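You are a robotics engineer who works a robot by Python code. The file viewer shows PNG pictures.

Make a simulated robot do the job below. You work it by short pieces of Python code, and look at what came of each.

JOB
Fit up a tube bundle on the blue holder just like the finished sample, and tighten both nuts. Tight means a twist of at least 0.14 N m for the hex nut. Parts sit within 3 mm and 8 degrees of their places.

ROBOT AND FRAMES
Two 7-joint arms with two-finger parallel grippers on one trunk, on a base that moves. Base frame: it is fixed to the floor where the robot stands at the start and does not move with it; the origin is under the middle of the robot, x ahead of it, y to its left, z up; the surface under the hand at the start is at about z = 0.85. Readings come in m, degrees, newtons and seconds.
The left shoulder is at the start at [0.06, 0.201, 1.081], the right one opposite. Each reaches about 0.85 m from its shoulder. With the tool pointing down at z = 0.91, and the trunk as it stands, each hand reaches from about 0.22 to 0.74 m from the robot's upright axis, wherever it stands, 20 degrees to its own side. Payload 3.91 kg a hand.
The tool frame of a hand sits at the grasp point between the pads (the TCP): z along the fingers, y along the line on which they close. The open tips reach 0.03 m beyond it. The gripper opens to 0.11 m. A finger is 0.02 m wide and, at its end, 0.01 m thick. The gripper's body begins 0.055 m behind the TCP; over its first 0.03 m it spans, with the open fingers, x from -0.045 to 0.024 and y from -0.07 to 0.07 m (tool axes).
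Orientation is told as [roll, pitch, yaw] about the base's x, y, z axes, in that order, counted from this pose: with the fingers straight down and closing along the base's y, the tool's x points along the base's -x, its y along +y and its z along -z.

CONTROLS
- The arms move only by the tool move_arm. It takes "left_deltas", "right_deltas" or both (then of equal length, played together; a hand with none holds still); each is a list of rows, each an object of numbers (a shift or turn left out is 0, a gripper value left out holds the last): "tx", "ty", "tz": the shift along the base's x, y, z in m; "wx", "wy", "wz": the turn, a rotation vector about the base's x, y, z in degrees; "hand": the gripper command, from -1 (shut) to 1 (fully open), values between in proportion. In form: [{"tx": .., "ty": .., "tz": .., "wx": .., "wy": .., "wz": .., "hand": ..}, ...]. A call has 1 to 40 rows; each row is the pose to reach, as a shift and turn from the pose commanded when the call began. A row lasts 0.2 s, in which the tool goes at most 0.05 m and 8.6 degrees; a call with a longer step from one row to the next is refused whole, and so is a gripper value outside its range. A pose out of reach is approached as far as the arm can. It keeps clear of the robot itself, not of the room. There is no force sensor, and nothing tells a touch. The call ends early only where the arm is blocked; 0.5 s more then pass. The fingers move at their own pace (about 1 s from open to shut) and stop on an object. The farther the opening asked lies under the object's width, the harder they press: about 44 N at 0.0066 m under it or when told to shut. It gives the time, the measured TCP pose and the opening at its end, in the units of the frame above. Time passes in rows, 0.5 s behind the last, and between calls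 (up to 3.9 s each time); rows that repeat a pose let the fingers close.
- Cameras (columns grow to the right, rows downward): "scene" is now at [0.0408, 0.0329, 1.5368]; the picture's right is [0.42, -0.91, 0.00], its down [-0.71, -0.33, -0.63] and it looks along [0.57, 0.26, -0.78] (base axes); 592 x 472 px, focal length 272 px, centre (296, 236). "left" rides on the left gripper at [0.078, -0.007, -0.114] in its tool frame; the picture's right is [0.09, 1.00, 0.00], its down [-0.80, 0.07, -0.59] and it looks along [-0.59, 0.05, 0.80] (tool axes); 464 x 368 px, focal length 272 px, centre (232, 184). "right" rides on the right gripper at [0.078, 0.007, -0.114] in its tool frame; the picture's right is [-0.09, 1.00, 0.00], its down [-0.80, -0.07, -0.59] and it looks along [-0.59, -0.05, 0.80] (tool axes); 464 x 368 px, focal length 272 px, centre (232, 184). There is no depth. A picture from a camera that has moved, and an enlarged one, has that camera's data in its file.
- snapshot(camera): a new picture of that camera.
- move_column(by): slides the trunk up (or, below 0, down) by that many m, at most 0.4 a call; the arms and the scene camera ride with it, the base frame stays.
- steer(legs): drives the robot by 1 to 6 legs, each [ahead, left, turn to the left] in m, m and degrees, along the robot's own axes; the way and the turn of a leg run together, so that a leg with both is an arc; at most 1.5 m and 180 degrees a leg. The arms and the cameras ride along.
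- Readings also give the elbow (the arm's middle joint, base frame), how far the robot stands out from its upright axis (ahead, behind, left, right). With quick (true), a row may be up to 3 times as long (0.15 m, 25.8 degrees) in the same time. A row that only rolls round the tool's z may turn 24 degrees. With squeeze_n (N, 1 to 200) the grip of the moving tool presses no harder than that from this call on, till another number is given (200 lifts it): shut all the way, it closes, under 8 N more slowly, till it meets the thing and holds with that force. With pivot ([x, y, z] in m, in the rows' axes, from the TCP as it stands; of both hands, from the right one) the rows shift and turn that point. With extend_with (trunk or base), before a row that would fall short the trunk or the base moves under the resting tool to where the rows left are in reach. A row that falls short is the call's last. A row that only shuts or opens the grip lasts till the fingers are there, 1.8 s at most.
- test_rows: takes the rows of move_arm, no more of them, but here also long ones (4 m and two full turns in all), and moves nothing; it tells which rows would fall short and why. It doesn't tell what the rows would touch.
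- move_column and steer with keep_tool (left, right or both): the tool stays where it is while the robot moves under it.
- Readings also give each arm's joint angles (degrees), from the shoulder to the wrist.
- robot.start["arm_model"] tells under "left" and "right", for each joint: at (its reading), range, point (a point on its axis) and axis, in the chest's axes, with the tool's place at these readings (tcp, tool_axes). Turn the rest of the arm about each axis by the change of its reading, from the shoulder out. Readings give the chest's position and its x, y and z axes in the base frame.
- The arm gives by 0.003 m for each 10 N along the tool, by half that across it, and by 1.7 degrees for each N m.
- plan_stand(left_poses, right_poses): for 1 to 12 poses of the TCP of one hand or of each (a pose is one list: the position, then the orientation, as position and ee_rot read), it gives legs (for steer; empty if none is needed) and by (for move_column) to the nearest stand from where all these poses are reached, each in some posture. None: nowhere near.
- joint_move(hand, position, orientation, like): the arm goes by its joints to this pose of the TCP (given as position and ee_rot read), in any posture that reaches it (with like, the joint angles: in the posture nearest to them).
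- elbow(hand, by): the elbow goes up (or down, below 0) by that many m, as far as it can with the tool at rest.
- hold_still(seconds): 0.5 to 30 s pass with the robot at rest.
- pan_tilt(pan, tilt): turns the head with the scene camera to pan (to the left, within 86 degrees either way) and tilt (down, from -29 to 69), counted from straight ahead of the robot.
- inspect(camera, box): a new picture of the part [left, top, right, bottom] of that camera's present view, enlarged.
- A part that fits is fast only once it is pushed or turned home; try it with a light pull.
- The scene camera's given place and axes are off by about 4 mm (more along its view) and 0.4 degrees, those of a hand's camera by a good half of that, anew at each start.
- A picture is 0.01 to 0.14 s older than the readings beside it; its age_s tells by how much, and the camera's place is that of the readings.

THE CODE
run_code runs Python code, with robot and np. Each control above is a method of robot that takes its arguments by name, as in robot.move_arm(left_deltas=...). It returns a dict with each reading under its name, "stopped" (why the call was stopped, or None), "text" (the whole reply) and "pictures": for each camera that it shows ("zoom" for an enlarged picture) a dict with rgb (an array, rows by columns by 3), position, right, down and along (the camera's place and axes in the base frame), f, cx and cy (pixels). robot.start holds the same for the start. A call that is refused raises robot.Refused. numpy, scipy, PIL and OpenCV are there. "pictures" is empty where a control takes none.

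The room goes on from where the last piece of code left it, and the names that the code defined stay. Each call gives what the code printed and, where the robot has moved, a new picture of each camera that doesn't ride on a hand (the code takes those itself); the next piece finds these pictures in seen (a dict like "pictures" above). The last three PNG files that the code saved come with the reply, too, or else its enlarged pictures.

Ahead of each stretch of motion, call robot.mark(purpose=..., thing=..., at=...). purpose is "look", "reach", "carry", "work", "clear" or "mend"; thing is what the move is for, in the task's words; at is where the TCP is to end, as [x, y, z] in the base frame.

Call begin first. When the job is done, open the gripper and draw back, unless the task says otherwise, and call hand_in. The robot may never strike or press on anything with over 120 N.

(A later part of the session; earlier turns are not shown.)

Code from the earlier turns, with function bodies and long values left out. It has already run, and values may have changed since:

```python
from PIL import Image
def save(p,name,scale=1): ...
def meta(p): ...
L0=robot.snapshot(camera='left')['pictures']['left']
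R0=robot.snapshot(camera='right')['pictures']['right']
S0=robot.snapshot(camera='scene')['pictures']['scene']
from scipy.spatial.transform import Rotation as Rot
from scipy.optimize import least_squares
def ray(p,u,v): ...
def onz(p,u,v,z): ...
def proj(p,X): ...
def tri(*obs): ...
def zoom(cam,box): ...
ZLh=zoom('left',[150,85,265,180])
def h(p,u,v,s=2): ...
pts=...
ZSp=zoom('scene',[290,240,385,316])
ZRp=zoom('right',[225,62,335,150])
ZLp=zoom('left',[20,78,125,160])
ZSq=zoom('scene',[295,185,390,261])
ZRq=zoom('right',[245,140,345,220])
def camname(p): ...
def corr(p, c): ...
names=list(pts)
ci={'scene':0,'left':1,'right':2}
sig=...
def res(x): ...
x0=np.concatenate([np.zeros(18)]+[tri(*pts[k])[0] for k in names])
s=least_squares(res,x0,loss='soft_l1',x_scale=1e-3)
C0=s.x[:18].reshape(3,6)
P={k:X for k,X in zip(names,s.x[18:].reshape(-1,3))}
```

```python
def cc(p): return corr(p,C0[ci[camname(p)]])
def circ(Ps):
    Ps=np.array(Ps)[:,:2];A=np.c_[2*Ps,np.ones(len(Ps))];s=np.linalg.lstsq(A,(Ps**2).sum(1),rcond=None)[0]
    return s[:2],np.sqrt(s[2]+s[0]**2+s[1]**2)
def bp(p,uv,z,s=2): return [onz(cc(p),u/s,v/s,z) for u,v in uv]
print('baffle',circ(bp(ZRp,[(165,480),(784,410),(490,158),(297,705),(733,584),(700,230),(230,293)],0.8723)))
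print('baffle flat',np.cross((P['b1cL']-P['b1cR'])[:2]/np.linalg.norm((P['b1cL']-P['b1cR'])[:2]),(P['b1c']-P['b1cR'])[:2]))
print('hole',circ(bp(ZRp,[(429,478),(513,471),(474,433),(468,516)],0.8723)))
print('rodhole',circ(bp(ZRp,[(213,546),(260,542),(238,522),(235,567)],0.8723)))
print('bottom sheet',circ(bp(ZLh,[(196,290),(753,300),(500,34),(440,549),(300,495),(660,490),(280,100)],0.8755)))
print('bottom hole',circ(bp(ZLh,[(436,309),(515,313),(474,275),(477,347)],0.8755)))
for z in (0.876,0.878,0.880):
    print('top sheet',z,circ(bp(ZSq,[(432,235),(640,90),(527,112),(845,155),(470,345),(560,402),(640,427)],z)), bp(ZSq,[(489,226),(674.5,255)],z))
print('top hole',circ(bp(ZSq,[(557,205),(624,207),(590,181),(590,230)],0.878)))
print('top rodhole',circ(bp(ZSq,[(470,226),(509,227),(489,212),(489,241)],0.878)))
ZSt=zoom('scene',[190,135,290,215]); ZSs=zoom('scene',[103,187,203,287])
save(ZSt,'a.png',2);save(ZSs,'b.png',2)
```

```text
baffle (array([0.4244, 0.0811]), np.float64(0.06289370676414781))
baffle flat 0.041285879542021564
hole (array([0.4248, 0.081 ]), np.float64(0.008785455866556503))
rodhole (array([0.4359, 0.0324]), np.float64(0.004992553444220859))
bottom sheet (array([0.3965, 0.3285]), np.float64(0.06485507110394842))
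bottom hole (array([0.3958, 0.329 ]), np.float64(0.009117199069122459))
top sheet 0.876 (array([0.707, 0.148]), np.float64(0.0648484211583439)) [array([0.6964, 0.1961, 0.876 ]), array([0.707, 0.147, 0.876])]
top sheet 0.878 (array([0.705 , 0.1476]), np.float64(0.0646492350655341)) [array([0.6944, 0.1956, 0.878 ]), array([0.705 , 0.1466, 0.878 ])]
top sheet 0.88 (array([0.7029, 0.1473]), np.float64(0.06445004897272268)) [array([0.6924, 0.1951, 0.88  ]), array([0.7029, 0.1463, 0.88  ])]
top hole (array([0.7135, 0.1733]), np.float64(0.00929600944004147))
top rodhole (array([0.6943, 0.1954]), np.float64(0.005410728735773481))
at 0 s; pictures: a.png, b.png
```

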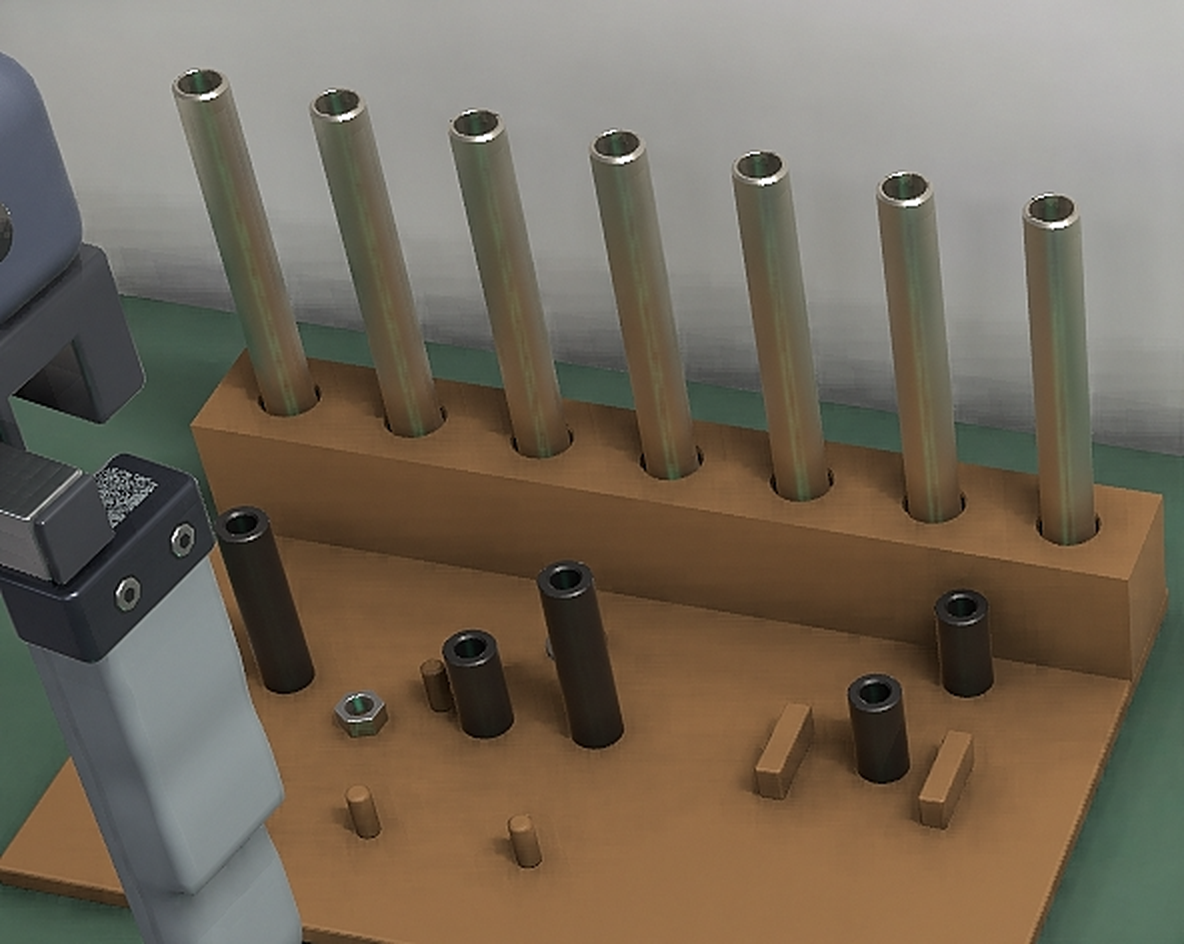

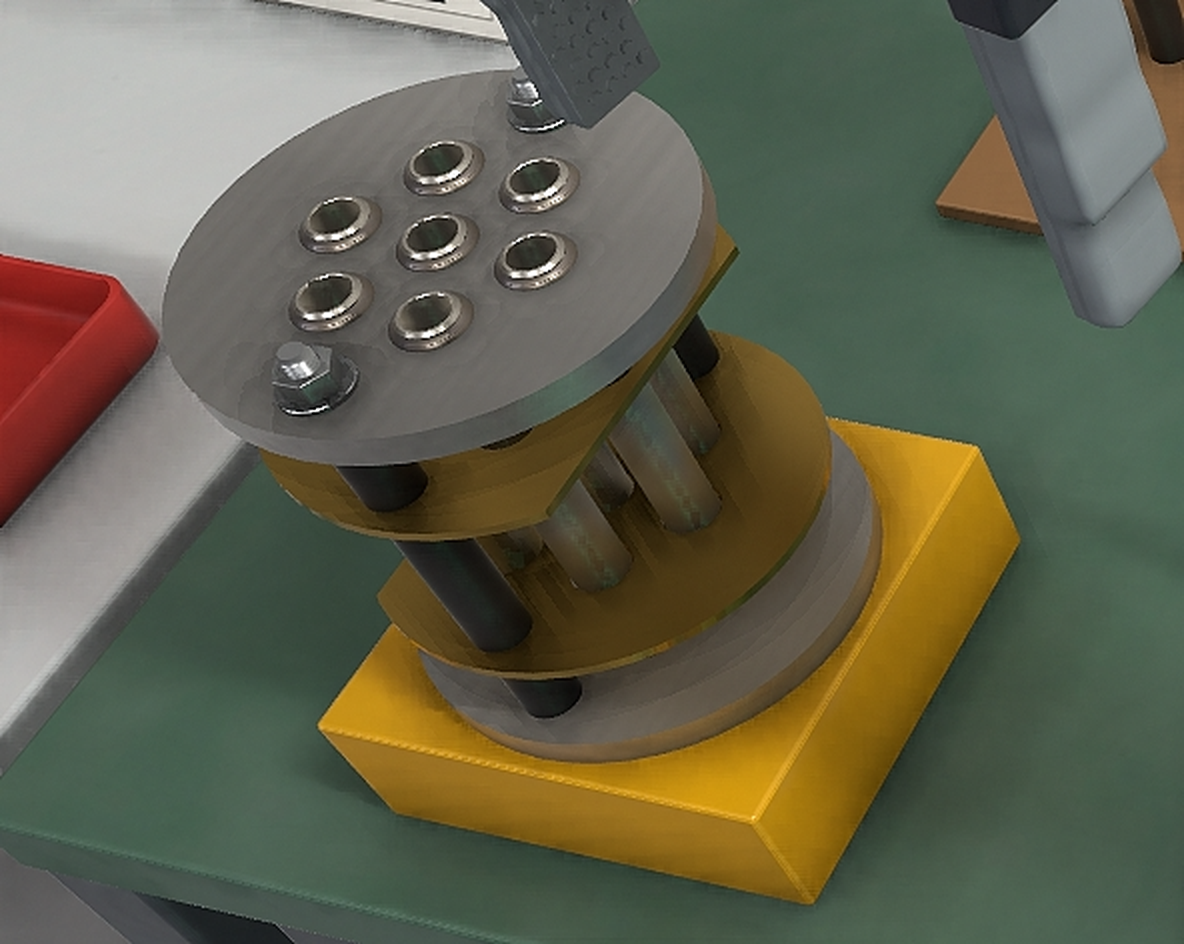

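```python
print('table edge',bp(S0,[(176,549),(836,700),(836,500)],0.85))
print('back edge',bp(S0,[(585,345),(740,370),(400,320)],0.85))
for z in (0.2,0.3,0.4): print('base',z,bp(S0,[(560,722),(700,770),(800,840),(870,910),(335,940),(380,860)],z))
print('legs floor',bp(S0,[(700,775),(725,790)],0.0))
for z in (0.15,0.25): print('shelf',z,bp(S0,[(385,655),(690,745),(400,615)],z))
zt=0.855
print('spacer feet',bp(ZSt,[(289,675),(488,720),(598,728),(883,763),(968,677),(361,716)],zt))
def height(p,foot,uv):
    o,d=ray(cc(p),uv[0]/2,uv[1]/2);t=np.dot(foot[:2]-o[:2],d[:2])/np.dot(d[:2],d[:2]);return o+t*d
for f,t in zip([(289,675),(488,720),(598,728),(883,763),(968,677)],[(243,524),(470,648),(565,580),(875,692),(961,607)]):
    F=bp(ZSt,[f],zt)[0];print(F,height(ZSt,F,t))
c=bp(ZSt,[(1130,680)],zt)[0];print('block',c,height(ZSt,c,(1129,579)))
zb=height(ZSt,c,(1129,579))[2]
for f,t in zip([(289,397),(415,417),(542,439),(671,460),(801,482),(934,504),(1068,526)],[(201,82),(337,102),(476,123),(617,144),(760,165),(905,187),(1051,209)]):
    F=bp(ZSt,[f],zb)[0];print(F,height(ZSt,F,t))
Z=zoom('scene',[160,290,460,472]);save(Z,'a.png',2)
```

```text
table edge [array([0.1564, 0.7414, 0.85  ]), array([ 0.3408, -0.147 ,  0.85  ]), array([ 0.64 , -0.098,  0.85 ])]
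back edge [array([0.8129, 0.4071, 0.85  ]), array([0.8686, 0.1141, 0.85  ]), array([0.7264, 0.7825, 0.85  ])]
base 0.2 [array([0.3097, 0.2389, 0.2   ]), array([ 0.3505, -0.0807,  0.2   ]), array([ 0.3146, -0.3034,  0.2   ]), array([ 0.2593, -0.4468,  0.2   ]), array([-0.2017,  0.4454,  0.2   ]), array([-0.0695,  0.4471,  0.2   ])]
base 0.3 [array([0.2899, 0.2237, 0.3   ]), array([ 0.3276, -0.0718,  0.3   ]), array([ 0.2944, -0.2778,  0.3   ]), array([ 0.2432, -0.4103,  0.3   ]), array([-0.183 ,  0.4147,  0.3   ]), array([-0.0607,  0.4162,  0.3   ])]
base 0.4 [array([0.27  , 0.2085, 0.4   ]), array([ 0.3047, -0.0629,  0.4   ]), array([ 0.2742, -0.2521,  0.4   ]), array([ 0.2272, -0.3738,  0.4   ]), array([-0.1643,  0.3839,  0.4   ]), array([-0.052 ,  0.3853,  0.4   ])]
legs floor [array([ 0.3857, -0.1019,  0.    ]), array([ 0.3803, -0.1675,  0.    ])]
shelf 0.15 [array([0.2746, 0.7233, 0.15  ]), array([ 0.4015, -0.0484,  0.15  ]), array([0.3784, 0.7552, 0.15  ])]
shelf 0.25 [array([0.258 , 0.6735, 0.25  ]), array([ 0.3757, -0.0421,  0.25  ]), array([0.3543, 0.7031, 0.25  ])]
spacer feet [array([0.5881, 0.6126, 0.855 ]), array([0.5969, 0.5464, 0.855 ]), array([0.6079, 0.5144, 0.855 ]), array([0.6309, 0.4293, 0.855 ]), array([0.6747, 0.4239, 0.855 ]), array([0.5823, 0.5822, 0.855 ])]
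[0.5881 0.6126 0.855 ] [0.5884 0.6123 0.9138]
[0.5969 0.5464 0.855 ] [0.597  0.5464 0.8838]
[0.6079 0.5144 0.855 ] [0.6078 0.5146 0.9129]
[0.6309 0.4293 0.855 ] [0.631  0.4291 0.8835]
[0.6747 0.4239 0.855 ] [0.6746 0.424  0.883 ]
block [0.6943 0.3784 0.855 ] [0.6947 0.3776 0.895 ]
[0.6609 0.653  0.895 ] [0.6615 0.6525 1.0051]
[0.6692 0.6118 0.895 ] [0.6695 0.6115 1.0051]
[0.6767 0.5703 0.895 ] [0.6771 0.5699 1.0053]
[0.6848 0.529  0.895 ] [0.6851 0.5286 1.0053]
[0.6925 0.4877 0.895 ] [0.6929 0.4871 1.0055]
[0.7005 0.4461 0.895 ] [0.7008 0.4457 1.0055]
[0.7084 0.4048 0.895 ] [0.7086 0.4046 1.0056]
at 0 s; pictures: a.png
```

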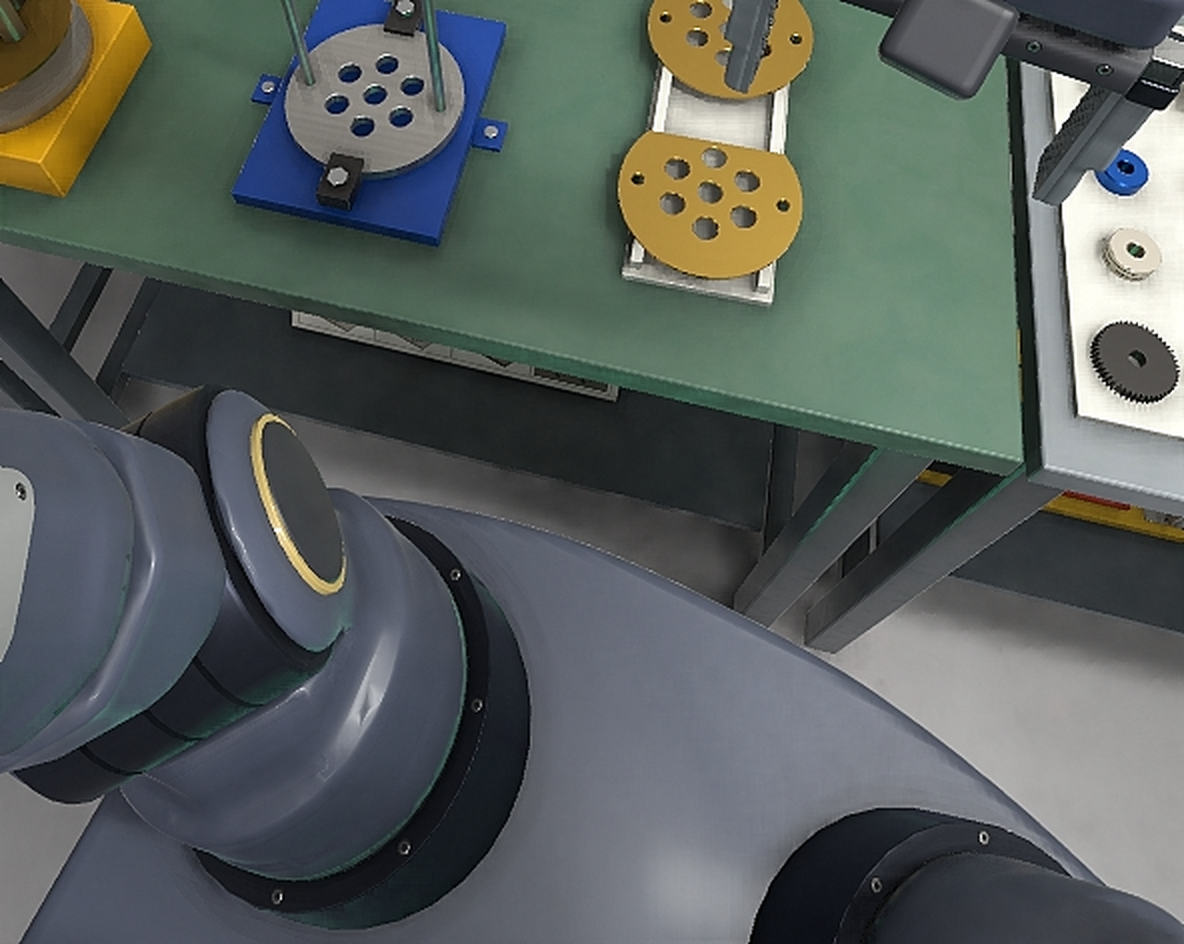

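```python
ZLs=zoom('left',[360,50,464,180]);save(ZLs,'a.png',2)
ZG=zoom('scene',[330,150,480,290]);save(ZG,'b.png',2)
ZG2=zoom('scene',[75,90,225,230]);save(ZG2,'c.png',2)
print(onz(R0,232,0,0.0),onz(R0,232,0,0.3),onz(R0,150,0,0.3),onz(R0,300,0,0.3))
print(bp(S0,[(560,722),(700,770),(800,840),(870,910)],0.93))
```

```text
[0.2813 0.0111 0.    ] [0.27   0.0118 0.3   ] [ 0.2474 -0.2407  0.3   ] [0.2887 0.2214 0.3   ]
[array([0.1648, 0.1281, 0.93  ]), array([ 0.1832, -0.0158,  0.93  ]), array([ 0.1671, -0.116 ,  0.93  ]), array([ 0.1421, -0.1805,  0.93  ])]
at 0 s; pictures: a.png, b.png, c.png
```

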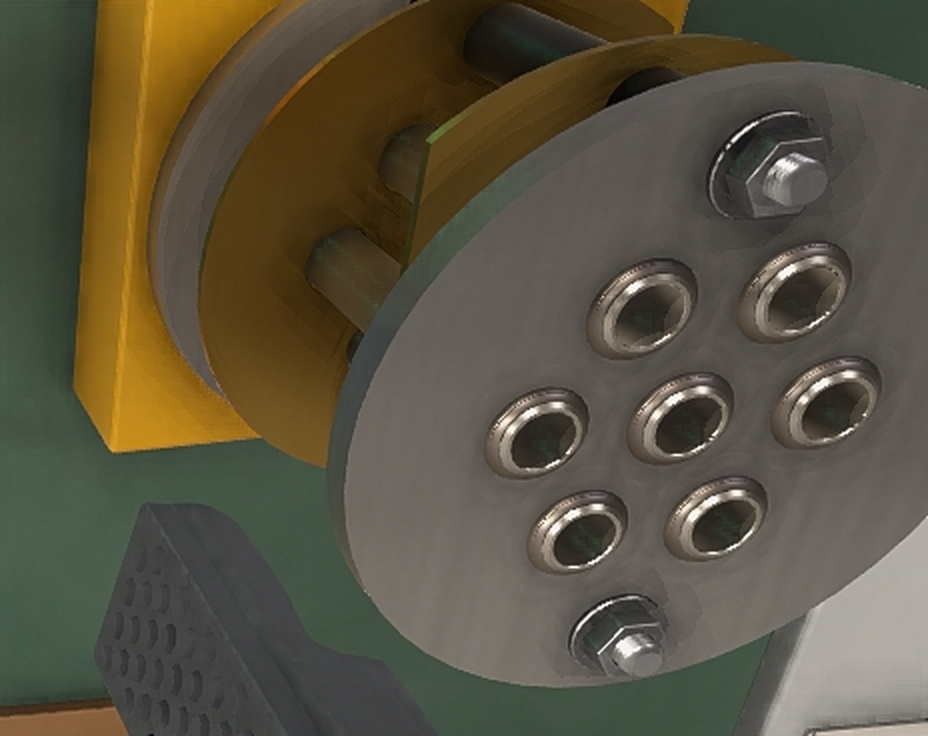

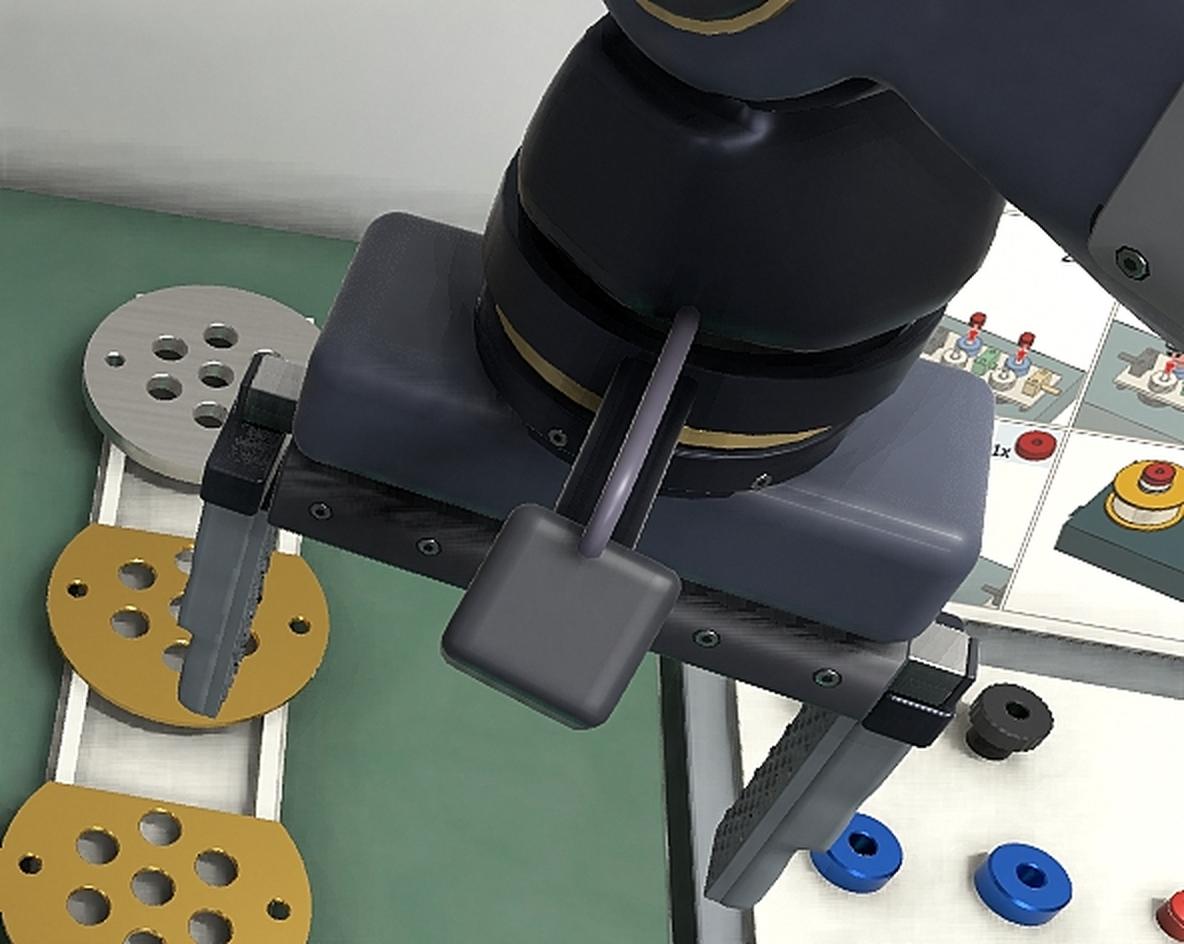

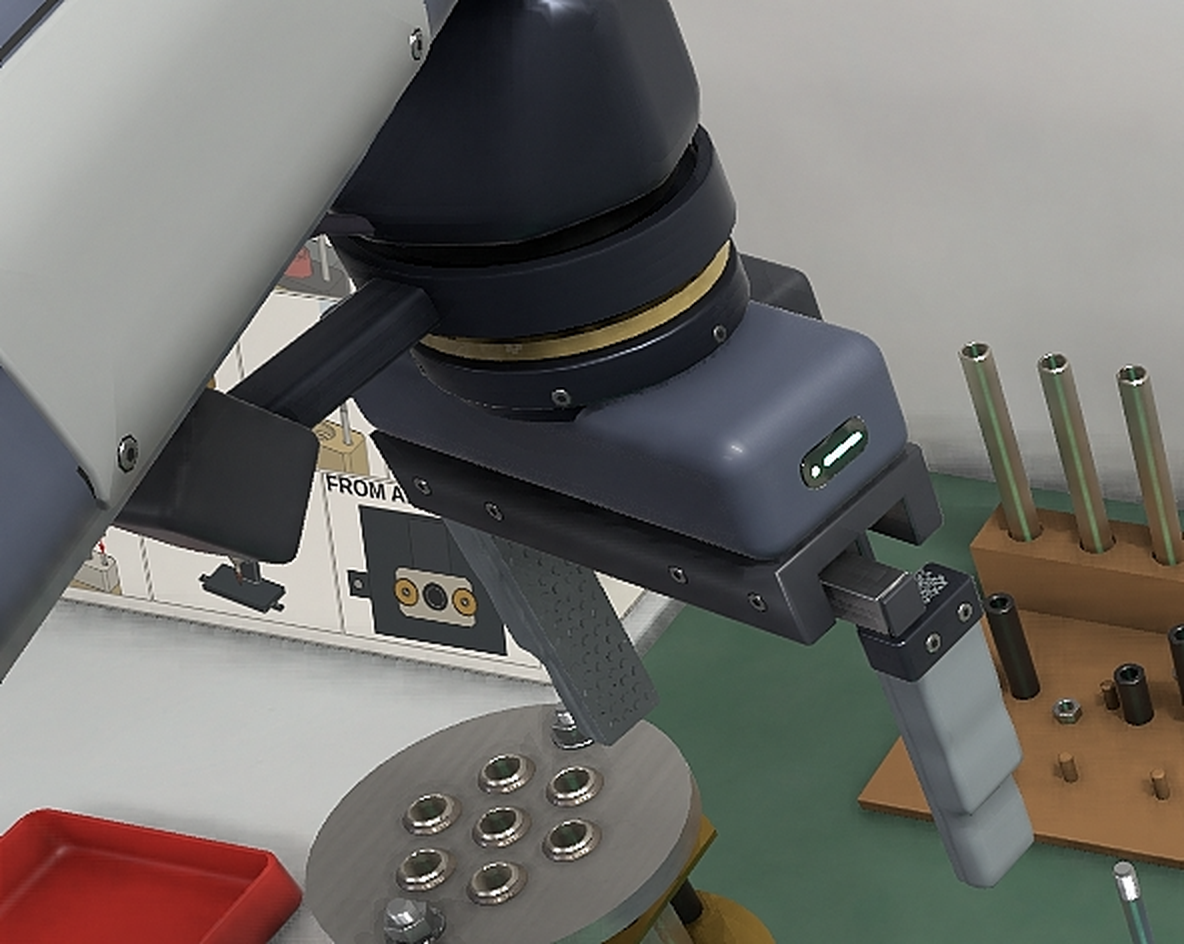

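```python
def T2(*o): return tri(*[(cc(p),u/2,v/2) for p,u,v in o])
print('rod tip',T2((ZSs,290,353),(ZLs,803,183)))
print('tube c',T2((ZSs,434,237),(ZLs,684,419)))
print('tube r',T2((ZSs,532,255),(ZLs,541,436)))
print('baf2 corner',T2((ZSs,549,513),(ZLs,431,142)))
print('base corner far right',T2((ZSs,977,448),(ZLs,113,450)))
def fitz(p,uv,R):
    from scipy.optimize import brentq
    z=brentq(lambda z:circ(bp(p,uv,z))[1]-R,0.8,1.2);return z,circ(bp(p,uv,z))[0]
print('top',fitz(ZSs,[(162,310),(500,70),(703,180),(380,437),(600,355),(250,160),(230,412)],0.065))
print('topL',fitz(ZLs,[(344,480),(560,687),(760,64),(500,185),(400,635),(850,570),(620,100)],0.065))
ctr=T2((ZSs,434,237),(ZLs,684,419))[0]
for nm,uv,R in [('baf1',[(378,597),(520,672),(700,637),(831,455),(790,370),(440,660)],0.063),('bot',[(425,665),(600,740),(750,705),(878,530),(850,455)],0.065),('baf2',[(265,462),(330,515),(430,535),(549,513),(738,246)],0.063)]:
    zs=np.arange(0.86,1.06,0.0005);e=[np.sqrt(np.mean((np.linalg.norm(np.array(bp(ZSs,uv,z))[:,:2]-ctr[:2],axis=1)-R)**2)) for z in zs]
    print(nm,zs[np.argmin(e)],min(e))
TH=11.7
Rz=lambda a:Rot.from_euler('z',a,degrees=True)
def toT(X): return Rz(-TH).apply(X)
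def frT(X): return Rz(TH).apply(X)
R_0=Rot.from_matrix(np.diag([-1.,1,-1]))
def ori(yaw,tilt=0): return Rz(yaw)*Rot.from_euler('y',-tilt,degrees=True)   # as a turn from the zero pose; tilt>0: tips away from the camera side
def eul(R): return R.as_euler('xyz',degrees=True)
def pose(X,R): return [float(a) for a in list(X)+list(eul(R))]
ts=np.array([0.705,0.147,0.895]);ey=frT([0,1,0]);ex=frT([1,0,0])
Lp=[pose(ts+0.068*ey,ori(TH-90,20)),pose(P['c']+0.068*ey+[0,0,0.19],ori(TH-90,20)),pose([0.661,0.653,1.02],ori(TH,15)),pose([0.661,0.653,1.08],ori(TH,15)),pose([0.6,0.58,0.885],ori(TH,0)),pose([0.675,0.424,0.90],ori(TH,30)),pose(P['c']+[0,0,0.33],ori(TH,15)),pose(P['rodL']+[0,0,0.02],ori(TH,0)),pose(P['rodR']+[0,0,-0.11],ori(TH,35))]
Rp=[pose(ts-0.068*ey,ori(TH+90,20)),pose(P['c']-0.068*ey+[0,0,0.19],ori(TH+90,20)),pose([0.4246,0.081,0.895],ori(TH+90)),pose([0.567,0.114,0.895],ori(TH-90)),pose(P['c']+[0,0,0.06],ori(TH+90))]
print(robot.plan_stand(left_poses=Lp,right_poses=Rp))
```

```text
rod tip (array([0.2457, 0.5642, 1.0612]), [0.57, 0.57])
tube c (array([0.2933, 0.5725, 1.0518]), [0.05, 0.05])
tube r (array([0.2999, 0.5472, 1.0501]), [0.04, 0.04])
baf2 corner (array([0.2576, 0.5275, 1.0036]), [0.1, 0.1])
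base corner far right (array([0.376 , 0.5223, 0.8992]), [0.19, 0.19])
top (1.047240363759428, array([0.295 , 0.5756]))
topL (1.047957049798487, array([0.2926, 0.5723]))
baf1 0.9449999999999906 0.0013147968616922926
bot 0.9124999999999942 0.0017434914467168942
baf2 1.0099999999999834 0.0006584173078953613
{'stopped': None, 'text': 'legs: None\nby: None', 'legs': None, 'by': None, 'pictures': {}}
at 0 s; pictures: scene
```

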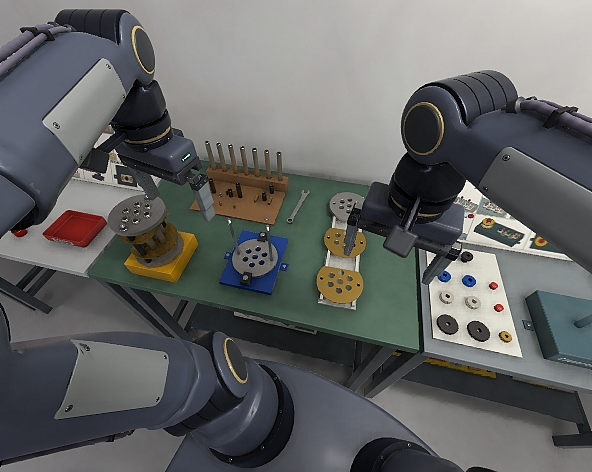

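```python
AM=robot.start['arm_model']
def fk(side,q):
    m=AM[side];R=np.eye(3);t=np.zeros(3);pts_=[]
    for i in range(7):
        a=np.array(m['axis'][i]);p=np.array(m['point'][i])
        pts_.append(R@p+t)
        Ri=Rot.from_rotvec(a/np.linalg.norm(a)*np.radians(q[i]-m['at'][i])).as_matrix()
        t=t+R@(p-Ri@p);R=R@Ri
    return R@np.array(m['tcp'])+t, R@np.array(m['tool_axes']).T, pts_
def ik(side,X,R,stand,q0=None,w=0.02):
    # X base frame, R turn from the zero pose, stand=(x,y,heading,chest z)
    m=AM[side];Xc=Rz(-stand[2]).apply(np.array(X)-[stand[0],stand[1],stand[3]]);Rc=(Rz(-stand[2])*R*R_0).as_matrix()
    q0=np.array(m['at'] if q0 is None else q0,float);lo,hi=np.array(m['range']).T
    def f(q):
        p,M,_=fk(side,q)
        return np.r_[(p-Xc)*1000,np.degrees(Rot.from_matrix(M@Rc.T).as_rotvec())*3,(q-q0)*w*np.array([1,1,1,.3,.3,.3,.05])]
    s=least_squares(f,np.clip(q0,lo+2,hi-2),bounds=(lo+1,hi-1))
    return s.x,np.linalg.norm(s.fun[:3]),np.linalg.norm(s.fun[3:6])/3
def eR(e): return Rot.from_euler('xyz',e,degrees=True)
for st in [(0.07,0.15)]:
    b=frT([st[0],st[1],0]);stand=(b[0],b[1],TH,1.08);print(stand)
    for side,Ps in (('left',Lp),('right',Rp)):
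        for p in Ps:
            q,e,a=ik(side,p[:3],eR(p[3:]),stand);print(side,np.round(p,2),np.round(q),round(e,1),round(a,1))
print(robot.plan_stand(left_poses=Lp[:2],right_poses=Rp[:2])['text'])
print(robot.plan_stand(left_poses=Lp[2:])['text'])
print(robot.plan_stand(right_poses=Rp)['text'])
```

```text
(np.float64(0.03812750244004674), np.float64(0.16107853226822075), 11.7, 1.08)
left [  0.69   0.21   0.9    0.   -20.   -78.3 ] [-13.  83.  26.  30. -27.  70. -64.] 0.0 0.0
left [  0.38   0.4    1.07   0.   -20.   -78.3 ] [ 27.  12.  38. 110.  -8.  60. -76.] 0.0 0.0
left [  0.66   0.65   1.02   0.   -15.    11.7 ] [ 15.  61.  23.  27. -39.  77.  -5.] 0.0 0.0
left [  0.66   0.65   1.08   0.   -15.    11.7 ] [  9.  64.  23.   9. -39.  89. -11.] 0.0 0.0
left [ 0.6   0.58  0.88  0.    0.   11.7 ] [ 18.  63.  22.  52. -43.  70.   9.] 0.0 0.0
left [  0.68   0.42   0.9    0.   -30.    11.7 ] [  7.  61.  26.  74. -76.  40.  54.] 0.0 0.0
left [  0.4    0.33   1.21   0.   -15.    11.7 ] [  7.  11.  51.  96. -33.  82.  48.] 0.0 0.0
left [ 0.39  0.38  1.04  0.    0.   11.7 ] [ 14.  20.  41. 110. -34.  68.  42.] 0.0 0.0
left [  0.41   0.28   0.92  -0.   -35.    11.7 ] [  -3.   48.   37.  133. -111.   61.  125.] 0.0 0.0
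right [  0.72   0.08   0.9    0.   -20.   101.7 ] [  -1.   66.  -23.   47.   22.   71. -107.] 0.0 0.0
right [  0.41   0.26   1.07   0.   -20.   101.7 ] [-48.  26. -20. 104.  11.  52. -67.] 0.0 0.0
right [  0.42   0.08   0.9    0.     0.   101.7 ] [-33.  35. -29. 124.  -8.  28. -74.] 0.0 0.0
right [  0.57   0.11   0.9    0.     0.   -78.3 ] [-25.  49. -26.  92.  -0.  44.  96.] 0.0 0.0
right [  0.4    0.33   0.94   0.     0.   101.7 ] [-52.  52. -13.  94.  -6.  48. -43.] 0.0 0.0
legs: [[0.075, 0.075, 0.0], [0.0, 0.0, 15.0]]
by: 0.0
legs: [[-0.075, 0.375, 0.0], [0.0, 0.0, -60.0]]
by: 0.0
legs: [[0.075, 0.075, 0.0], [0.0, 0.0, 15.0]]
by: 0.0
at 0 s; pictures: scene
```

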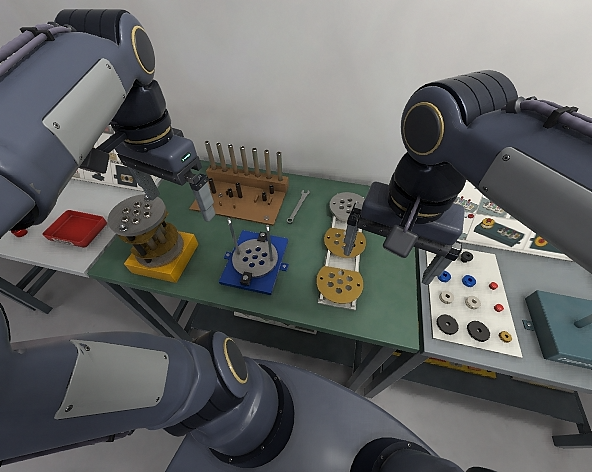

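```python
print([onz(L0,u,0,0.3) for u in (0,60,120,180)])
crit=[('left',pose(ts+0.068*ey+[0,0,0.02],ori(TH-90,20))),('left',pose([0.655,0.653,1.07],ori(TH,20))),('left',pose([0.70,0.405,1.07],ori(TH,20))),('left',pose([0.63,0.53,0.93],ori(TH,0))),('right',pose(ts-0.068*ey+[0,0,0.02],ori(TH+90,20))),('left',pose(P['rodR']+[0,0,-0.125],ori(TH-20,35)))]
for xs,ys,hd in [(0.07,0.15,11.7),(0.07,0.15,5),(0.07,0.15,0),(0.07,0.18,5),(0.07,0.13,0),(0.05,0.15,0),(0.06,0.15,3)]:
    b=frT([xs,ys,0]);stand=(b[0],b[1],hd,1.08)
    print(xs,ys,hd,[(round(ik(sd,p[:3],eR(p[3:]),stand)[0][3])) for sd,p in crit])
```

```text
[array([ 0.2938, -0.3733,  0.3   ]), array([ 0.2771, -0.1848,  0.3   ]), array([0.2604, 0.0037, 0.3   ]), array([0.2437, 0.1922, 0.3   ])]
0.07 0.15 11.7 [30, 33, 43, 46, 46, 136]
0.07 0.15 5 [43, 44, 53, 55, 35, 140]
0.07 0.15 0 [51, 49, 59, 61, 22, 144]
0.07 0.18 5 [38, 47, 51, 56, 32, 137]
0.07 0.13 0 [54, 47, 60, 60, 24, 145]
0.05 0.15 0 [43, 41, 52, 53, 3, 140]
0.06 0.15 3 [42, 42, 52, 54, 22, 140]
at 0 s; pictures: none, as the robot has not moved
```

```python
robot.mark(purpose='reach',thing='stand in front of the blue holder',at=[0.26,0.557,1.218])
r=robot.steer(legs=[[0.047,0.170,6.0]])
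print(r['text'])
last=r
```

```text
t: 1.8
left_position: [0.2628, 0.5571, 1.2174]
left_ee_rot: [-0.1, 0.1, 6.0]
left_grip_width: 0.11
left_joint angles: [47.9, -20.6, 24.7, 97.7, -9.8, 92.9, -25.2]
left_elbow: [-0.0022, 0.3943, 1.408]
right_position: [0.3445, 0.2105, 1.1987]
right_ee_rot: [0.1, 0.2, 5.9]
right_grip_width: 0.1099
right_joint angles: [-60.5, 16.9, -11.9, 90.5, -9.6, 88.3, 50.2]
right_elbow: [0.1681, -0.0497, 1.414]
trunk travel left (down, up): [-0.525, 0.065]
robot x, y, heading: [0.0394, 0.1695, 5.7]
stands out: [0.362, 0.287, 0.431, 0.301]
chest position: [0.0377, 0.1714, 1.0803]
chest axes: [[0.9948, 0.1023, -0.0009], [-0.1023, 0.9948, -0.001], [0.0007, 0.001, 1.0]]
head pan, tilt: [24.7, 51.3]
at 2 s; pictures: scene
```

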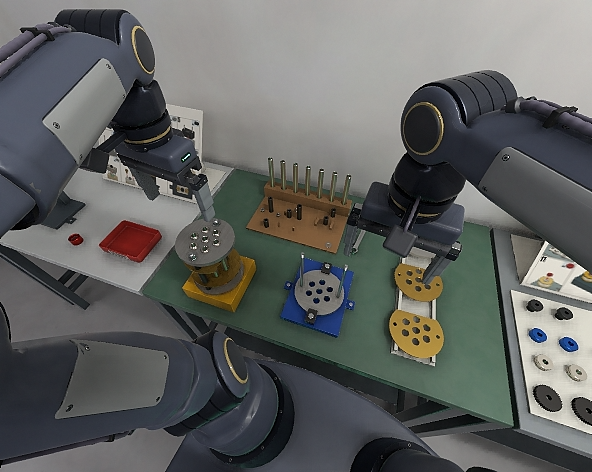

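```python
ZS1t=zoom('scene',[243,172,348,256]);save(ZS1t,'a.png',2)
ZS1h=zoom('scene',[268,248,372,331]);save(ZS1h,'b.png',2)
L1=robot.snapshot(camera='left')['pictures']['left'];R1=robot.snapshot(camera='right')['pictures']['right']
im=np.hstack([L1['rgb'],R1['rgb']]);Image.fromarray(im.astype(np.uint8)).resize((1392,552),Image.LANCZOS).save('c.png')
print(meta(ZS1t),meta(L1),meta(R1))
```

```text
{'position': array([0.0751, 0.2085, 1.5368]), 'right': array([ 0.5085, -0.861 ,  0.0005]), 'down': array([-0.672 , -0.3973, -0.6249]), 'along': array([ 0.5383,  0.3174, -0.7807]), 'f': 1530.0, 'cx': 298.8, 'cy': 359.6, 'age_s': 0.045} {'position': array([0.1872, 0.5415, 1.3321]), 'right': array([-0.1888,  0.982 , -0.0016]), 'down': array([0.7908, 0.153 , 0.5927]), 'along': array([ 0.5823,  0.1107, -0.8054]), 'f': 271.5, 'cx': 232.0, 'cy': 184.0, 'age_s': 0.049} {'position': array([0.2663, 0.2095, 1.3127]), 'right': array([-0.0142,  0.9999, -0.0015]), 'down': array([0.805 , 0.0124, 0.5932]), 'along': array([ 0.5932,  0.0073, -0.8051]), 'f': 271.5, 'cx': 232.0, 'cy': 184.0, 'age_s': 0.043}
at 2 s; pictures: a.png, b.png, c.png
```

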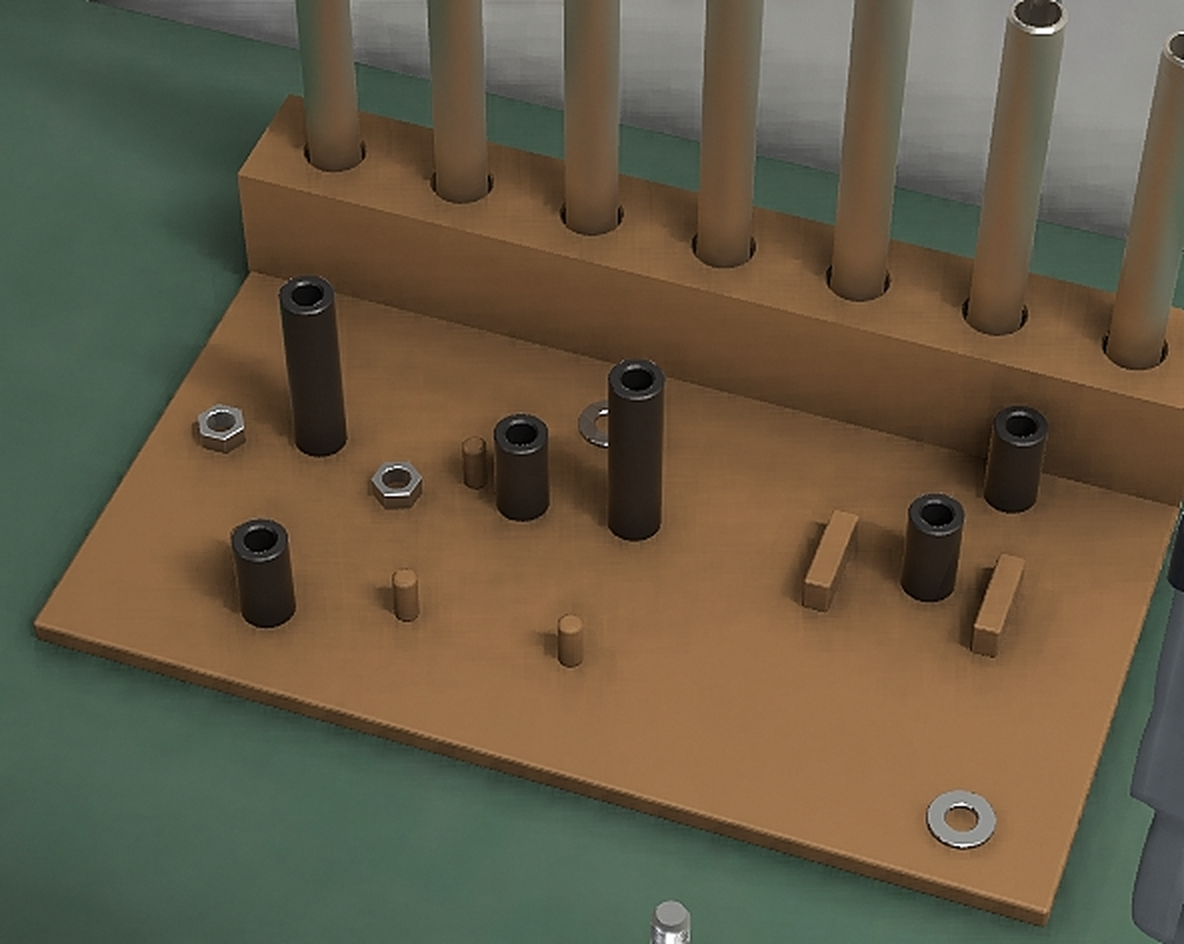

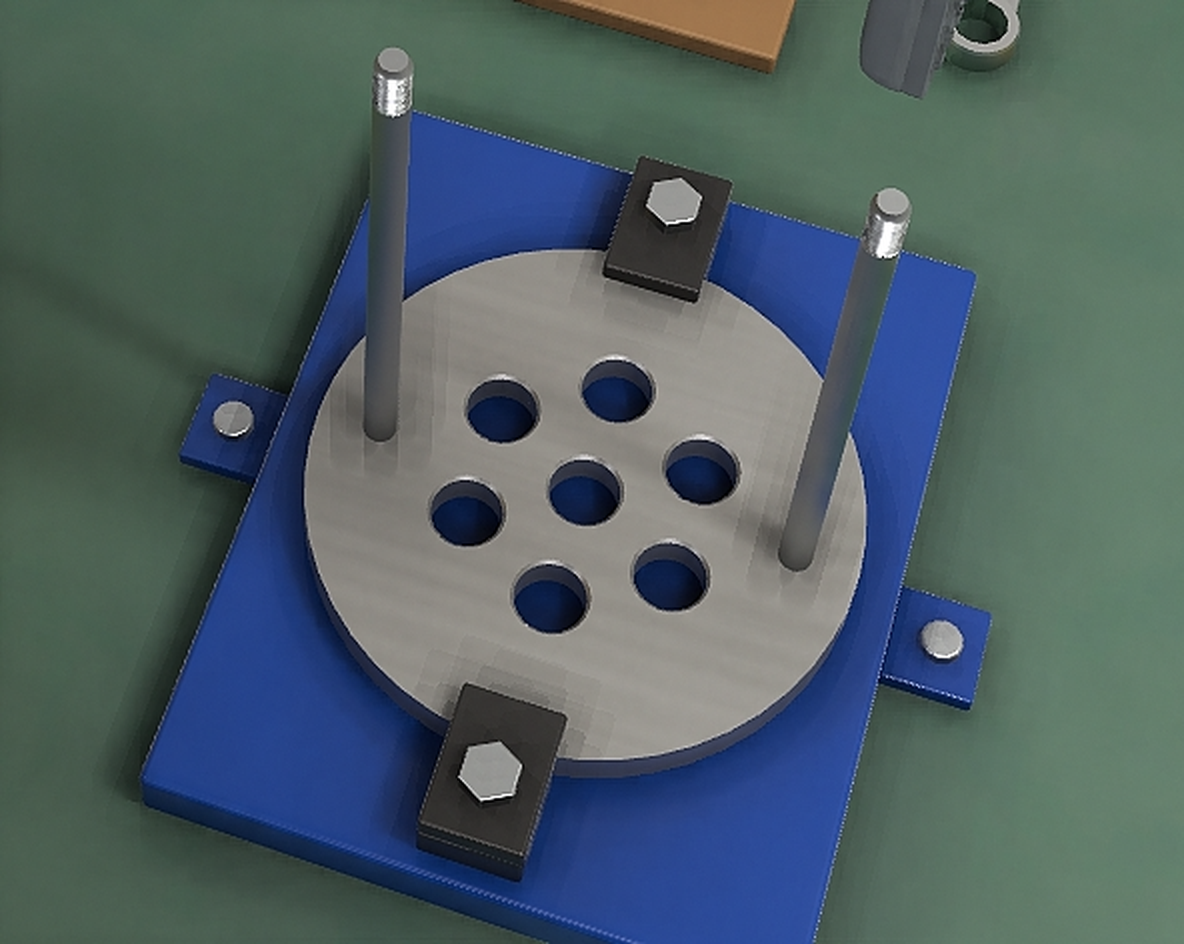

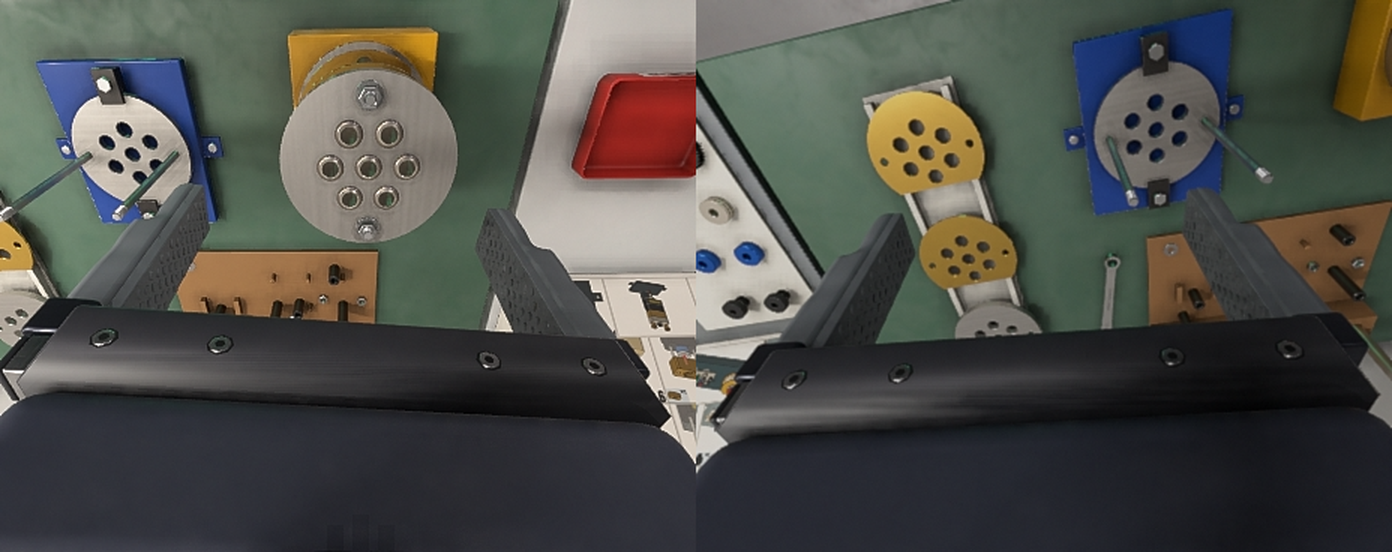

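```python
ZL1h=zoom('left',[0,45,152,160]);save(ZL1h,'a.png',2)
ZR1h=zoom('right',[243,22,393,142]);save(ZR1h,'b.png',2)
ZL1t=zoom('left',[120,150,255,230]);save(ZL1t,'c.png',2)
```

```text
at 2 s; pictures: a.png, b.png, c.png
```

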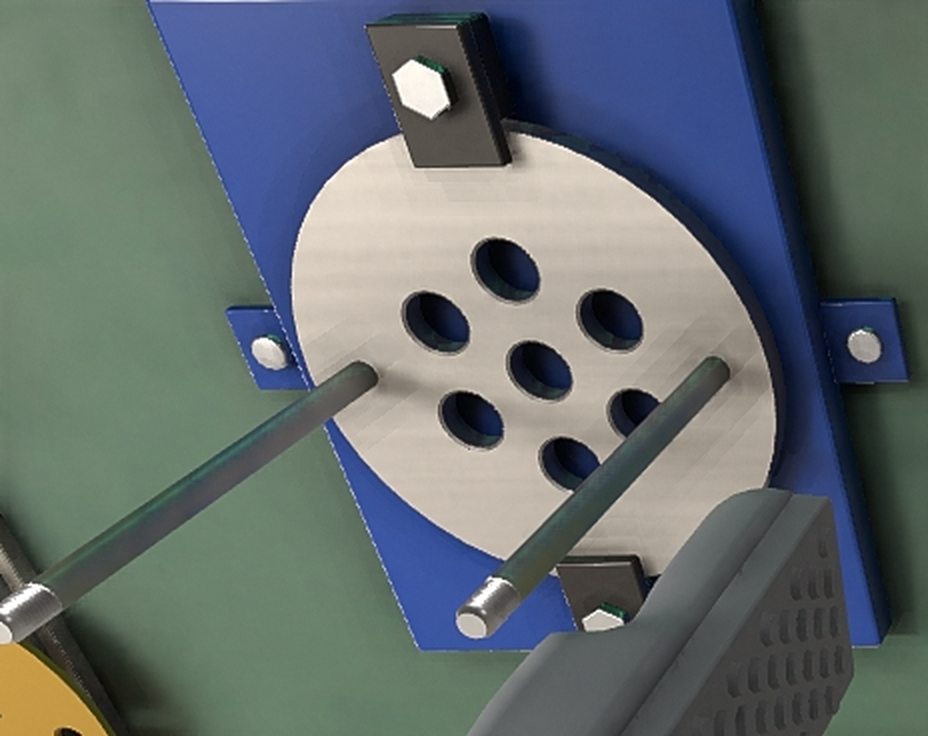

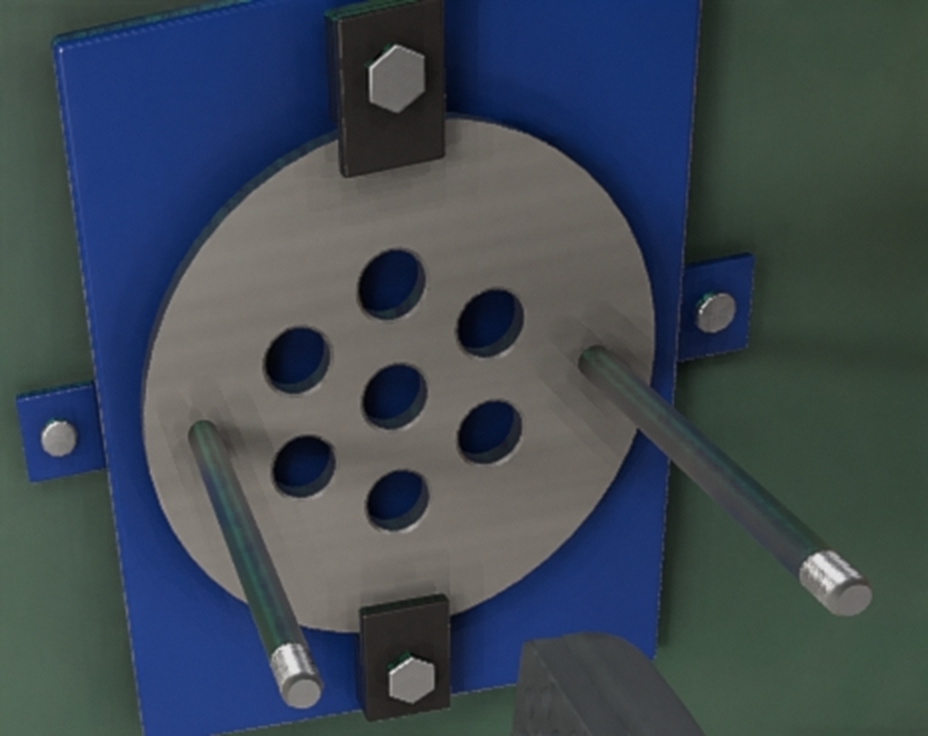

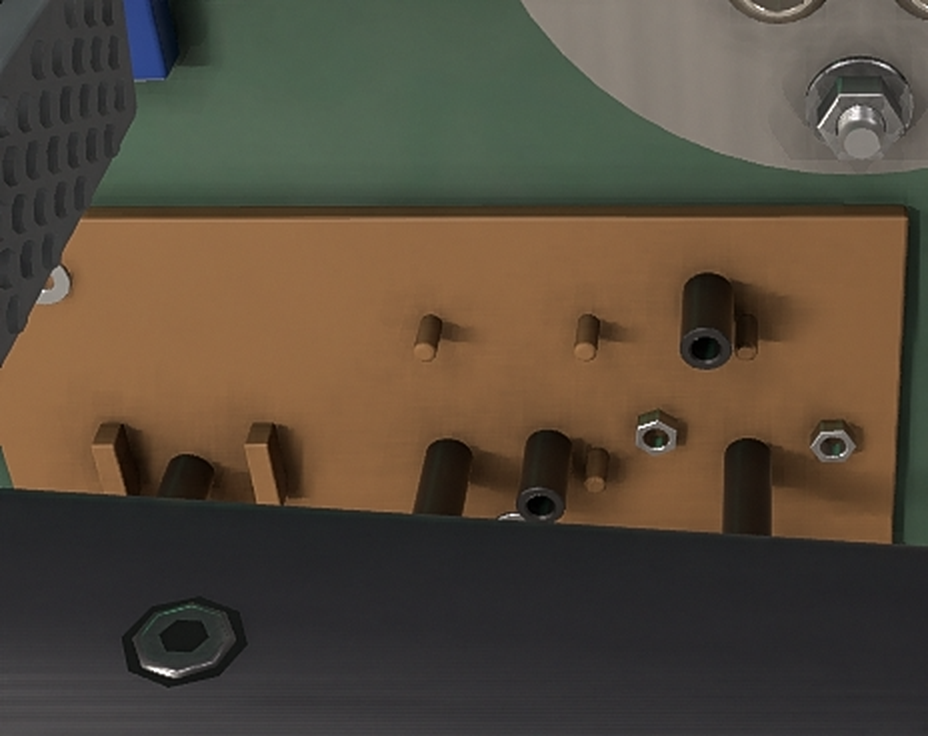

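```python
ZR1t=zoom('right',[298,125,464,225]);save(ZR1t,'a.png',2)
ZR1p=zoom('right',[70,48,235,228]);save(ZR1p,'b.png',2)
ZS1u=zoom('scene',[258,145,358,225]);save(ZS1u,'c.png',2)
```

```text
at 2 s; pictures: a.png, b.png, c.png
```

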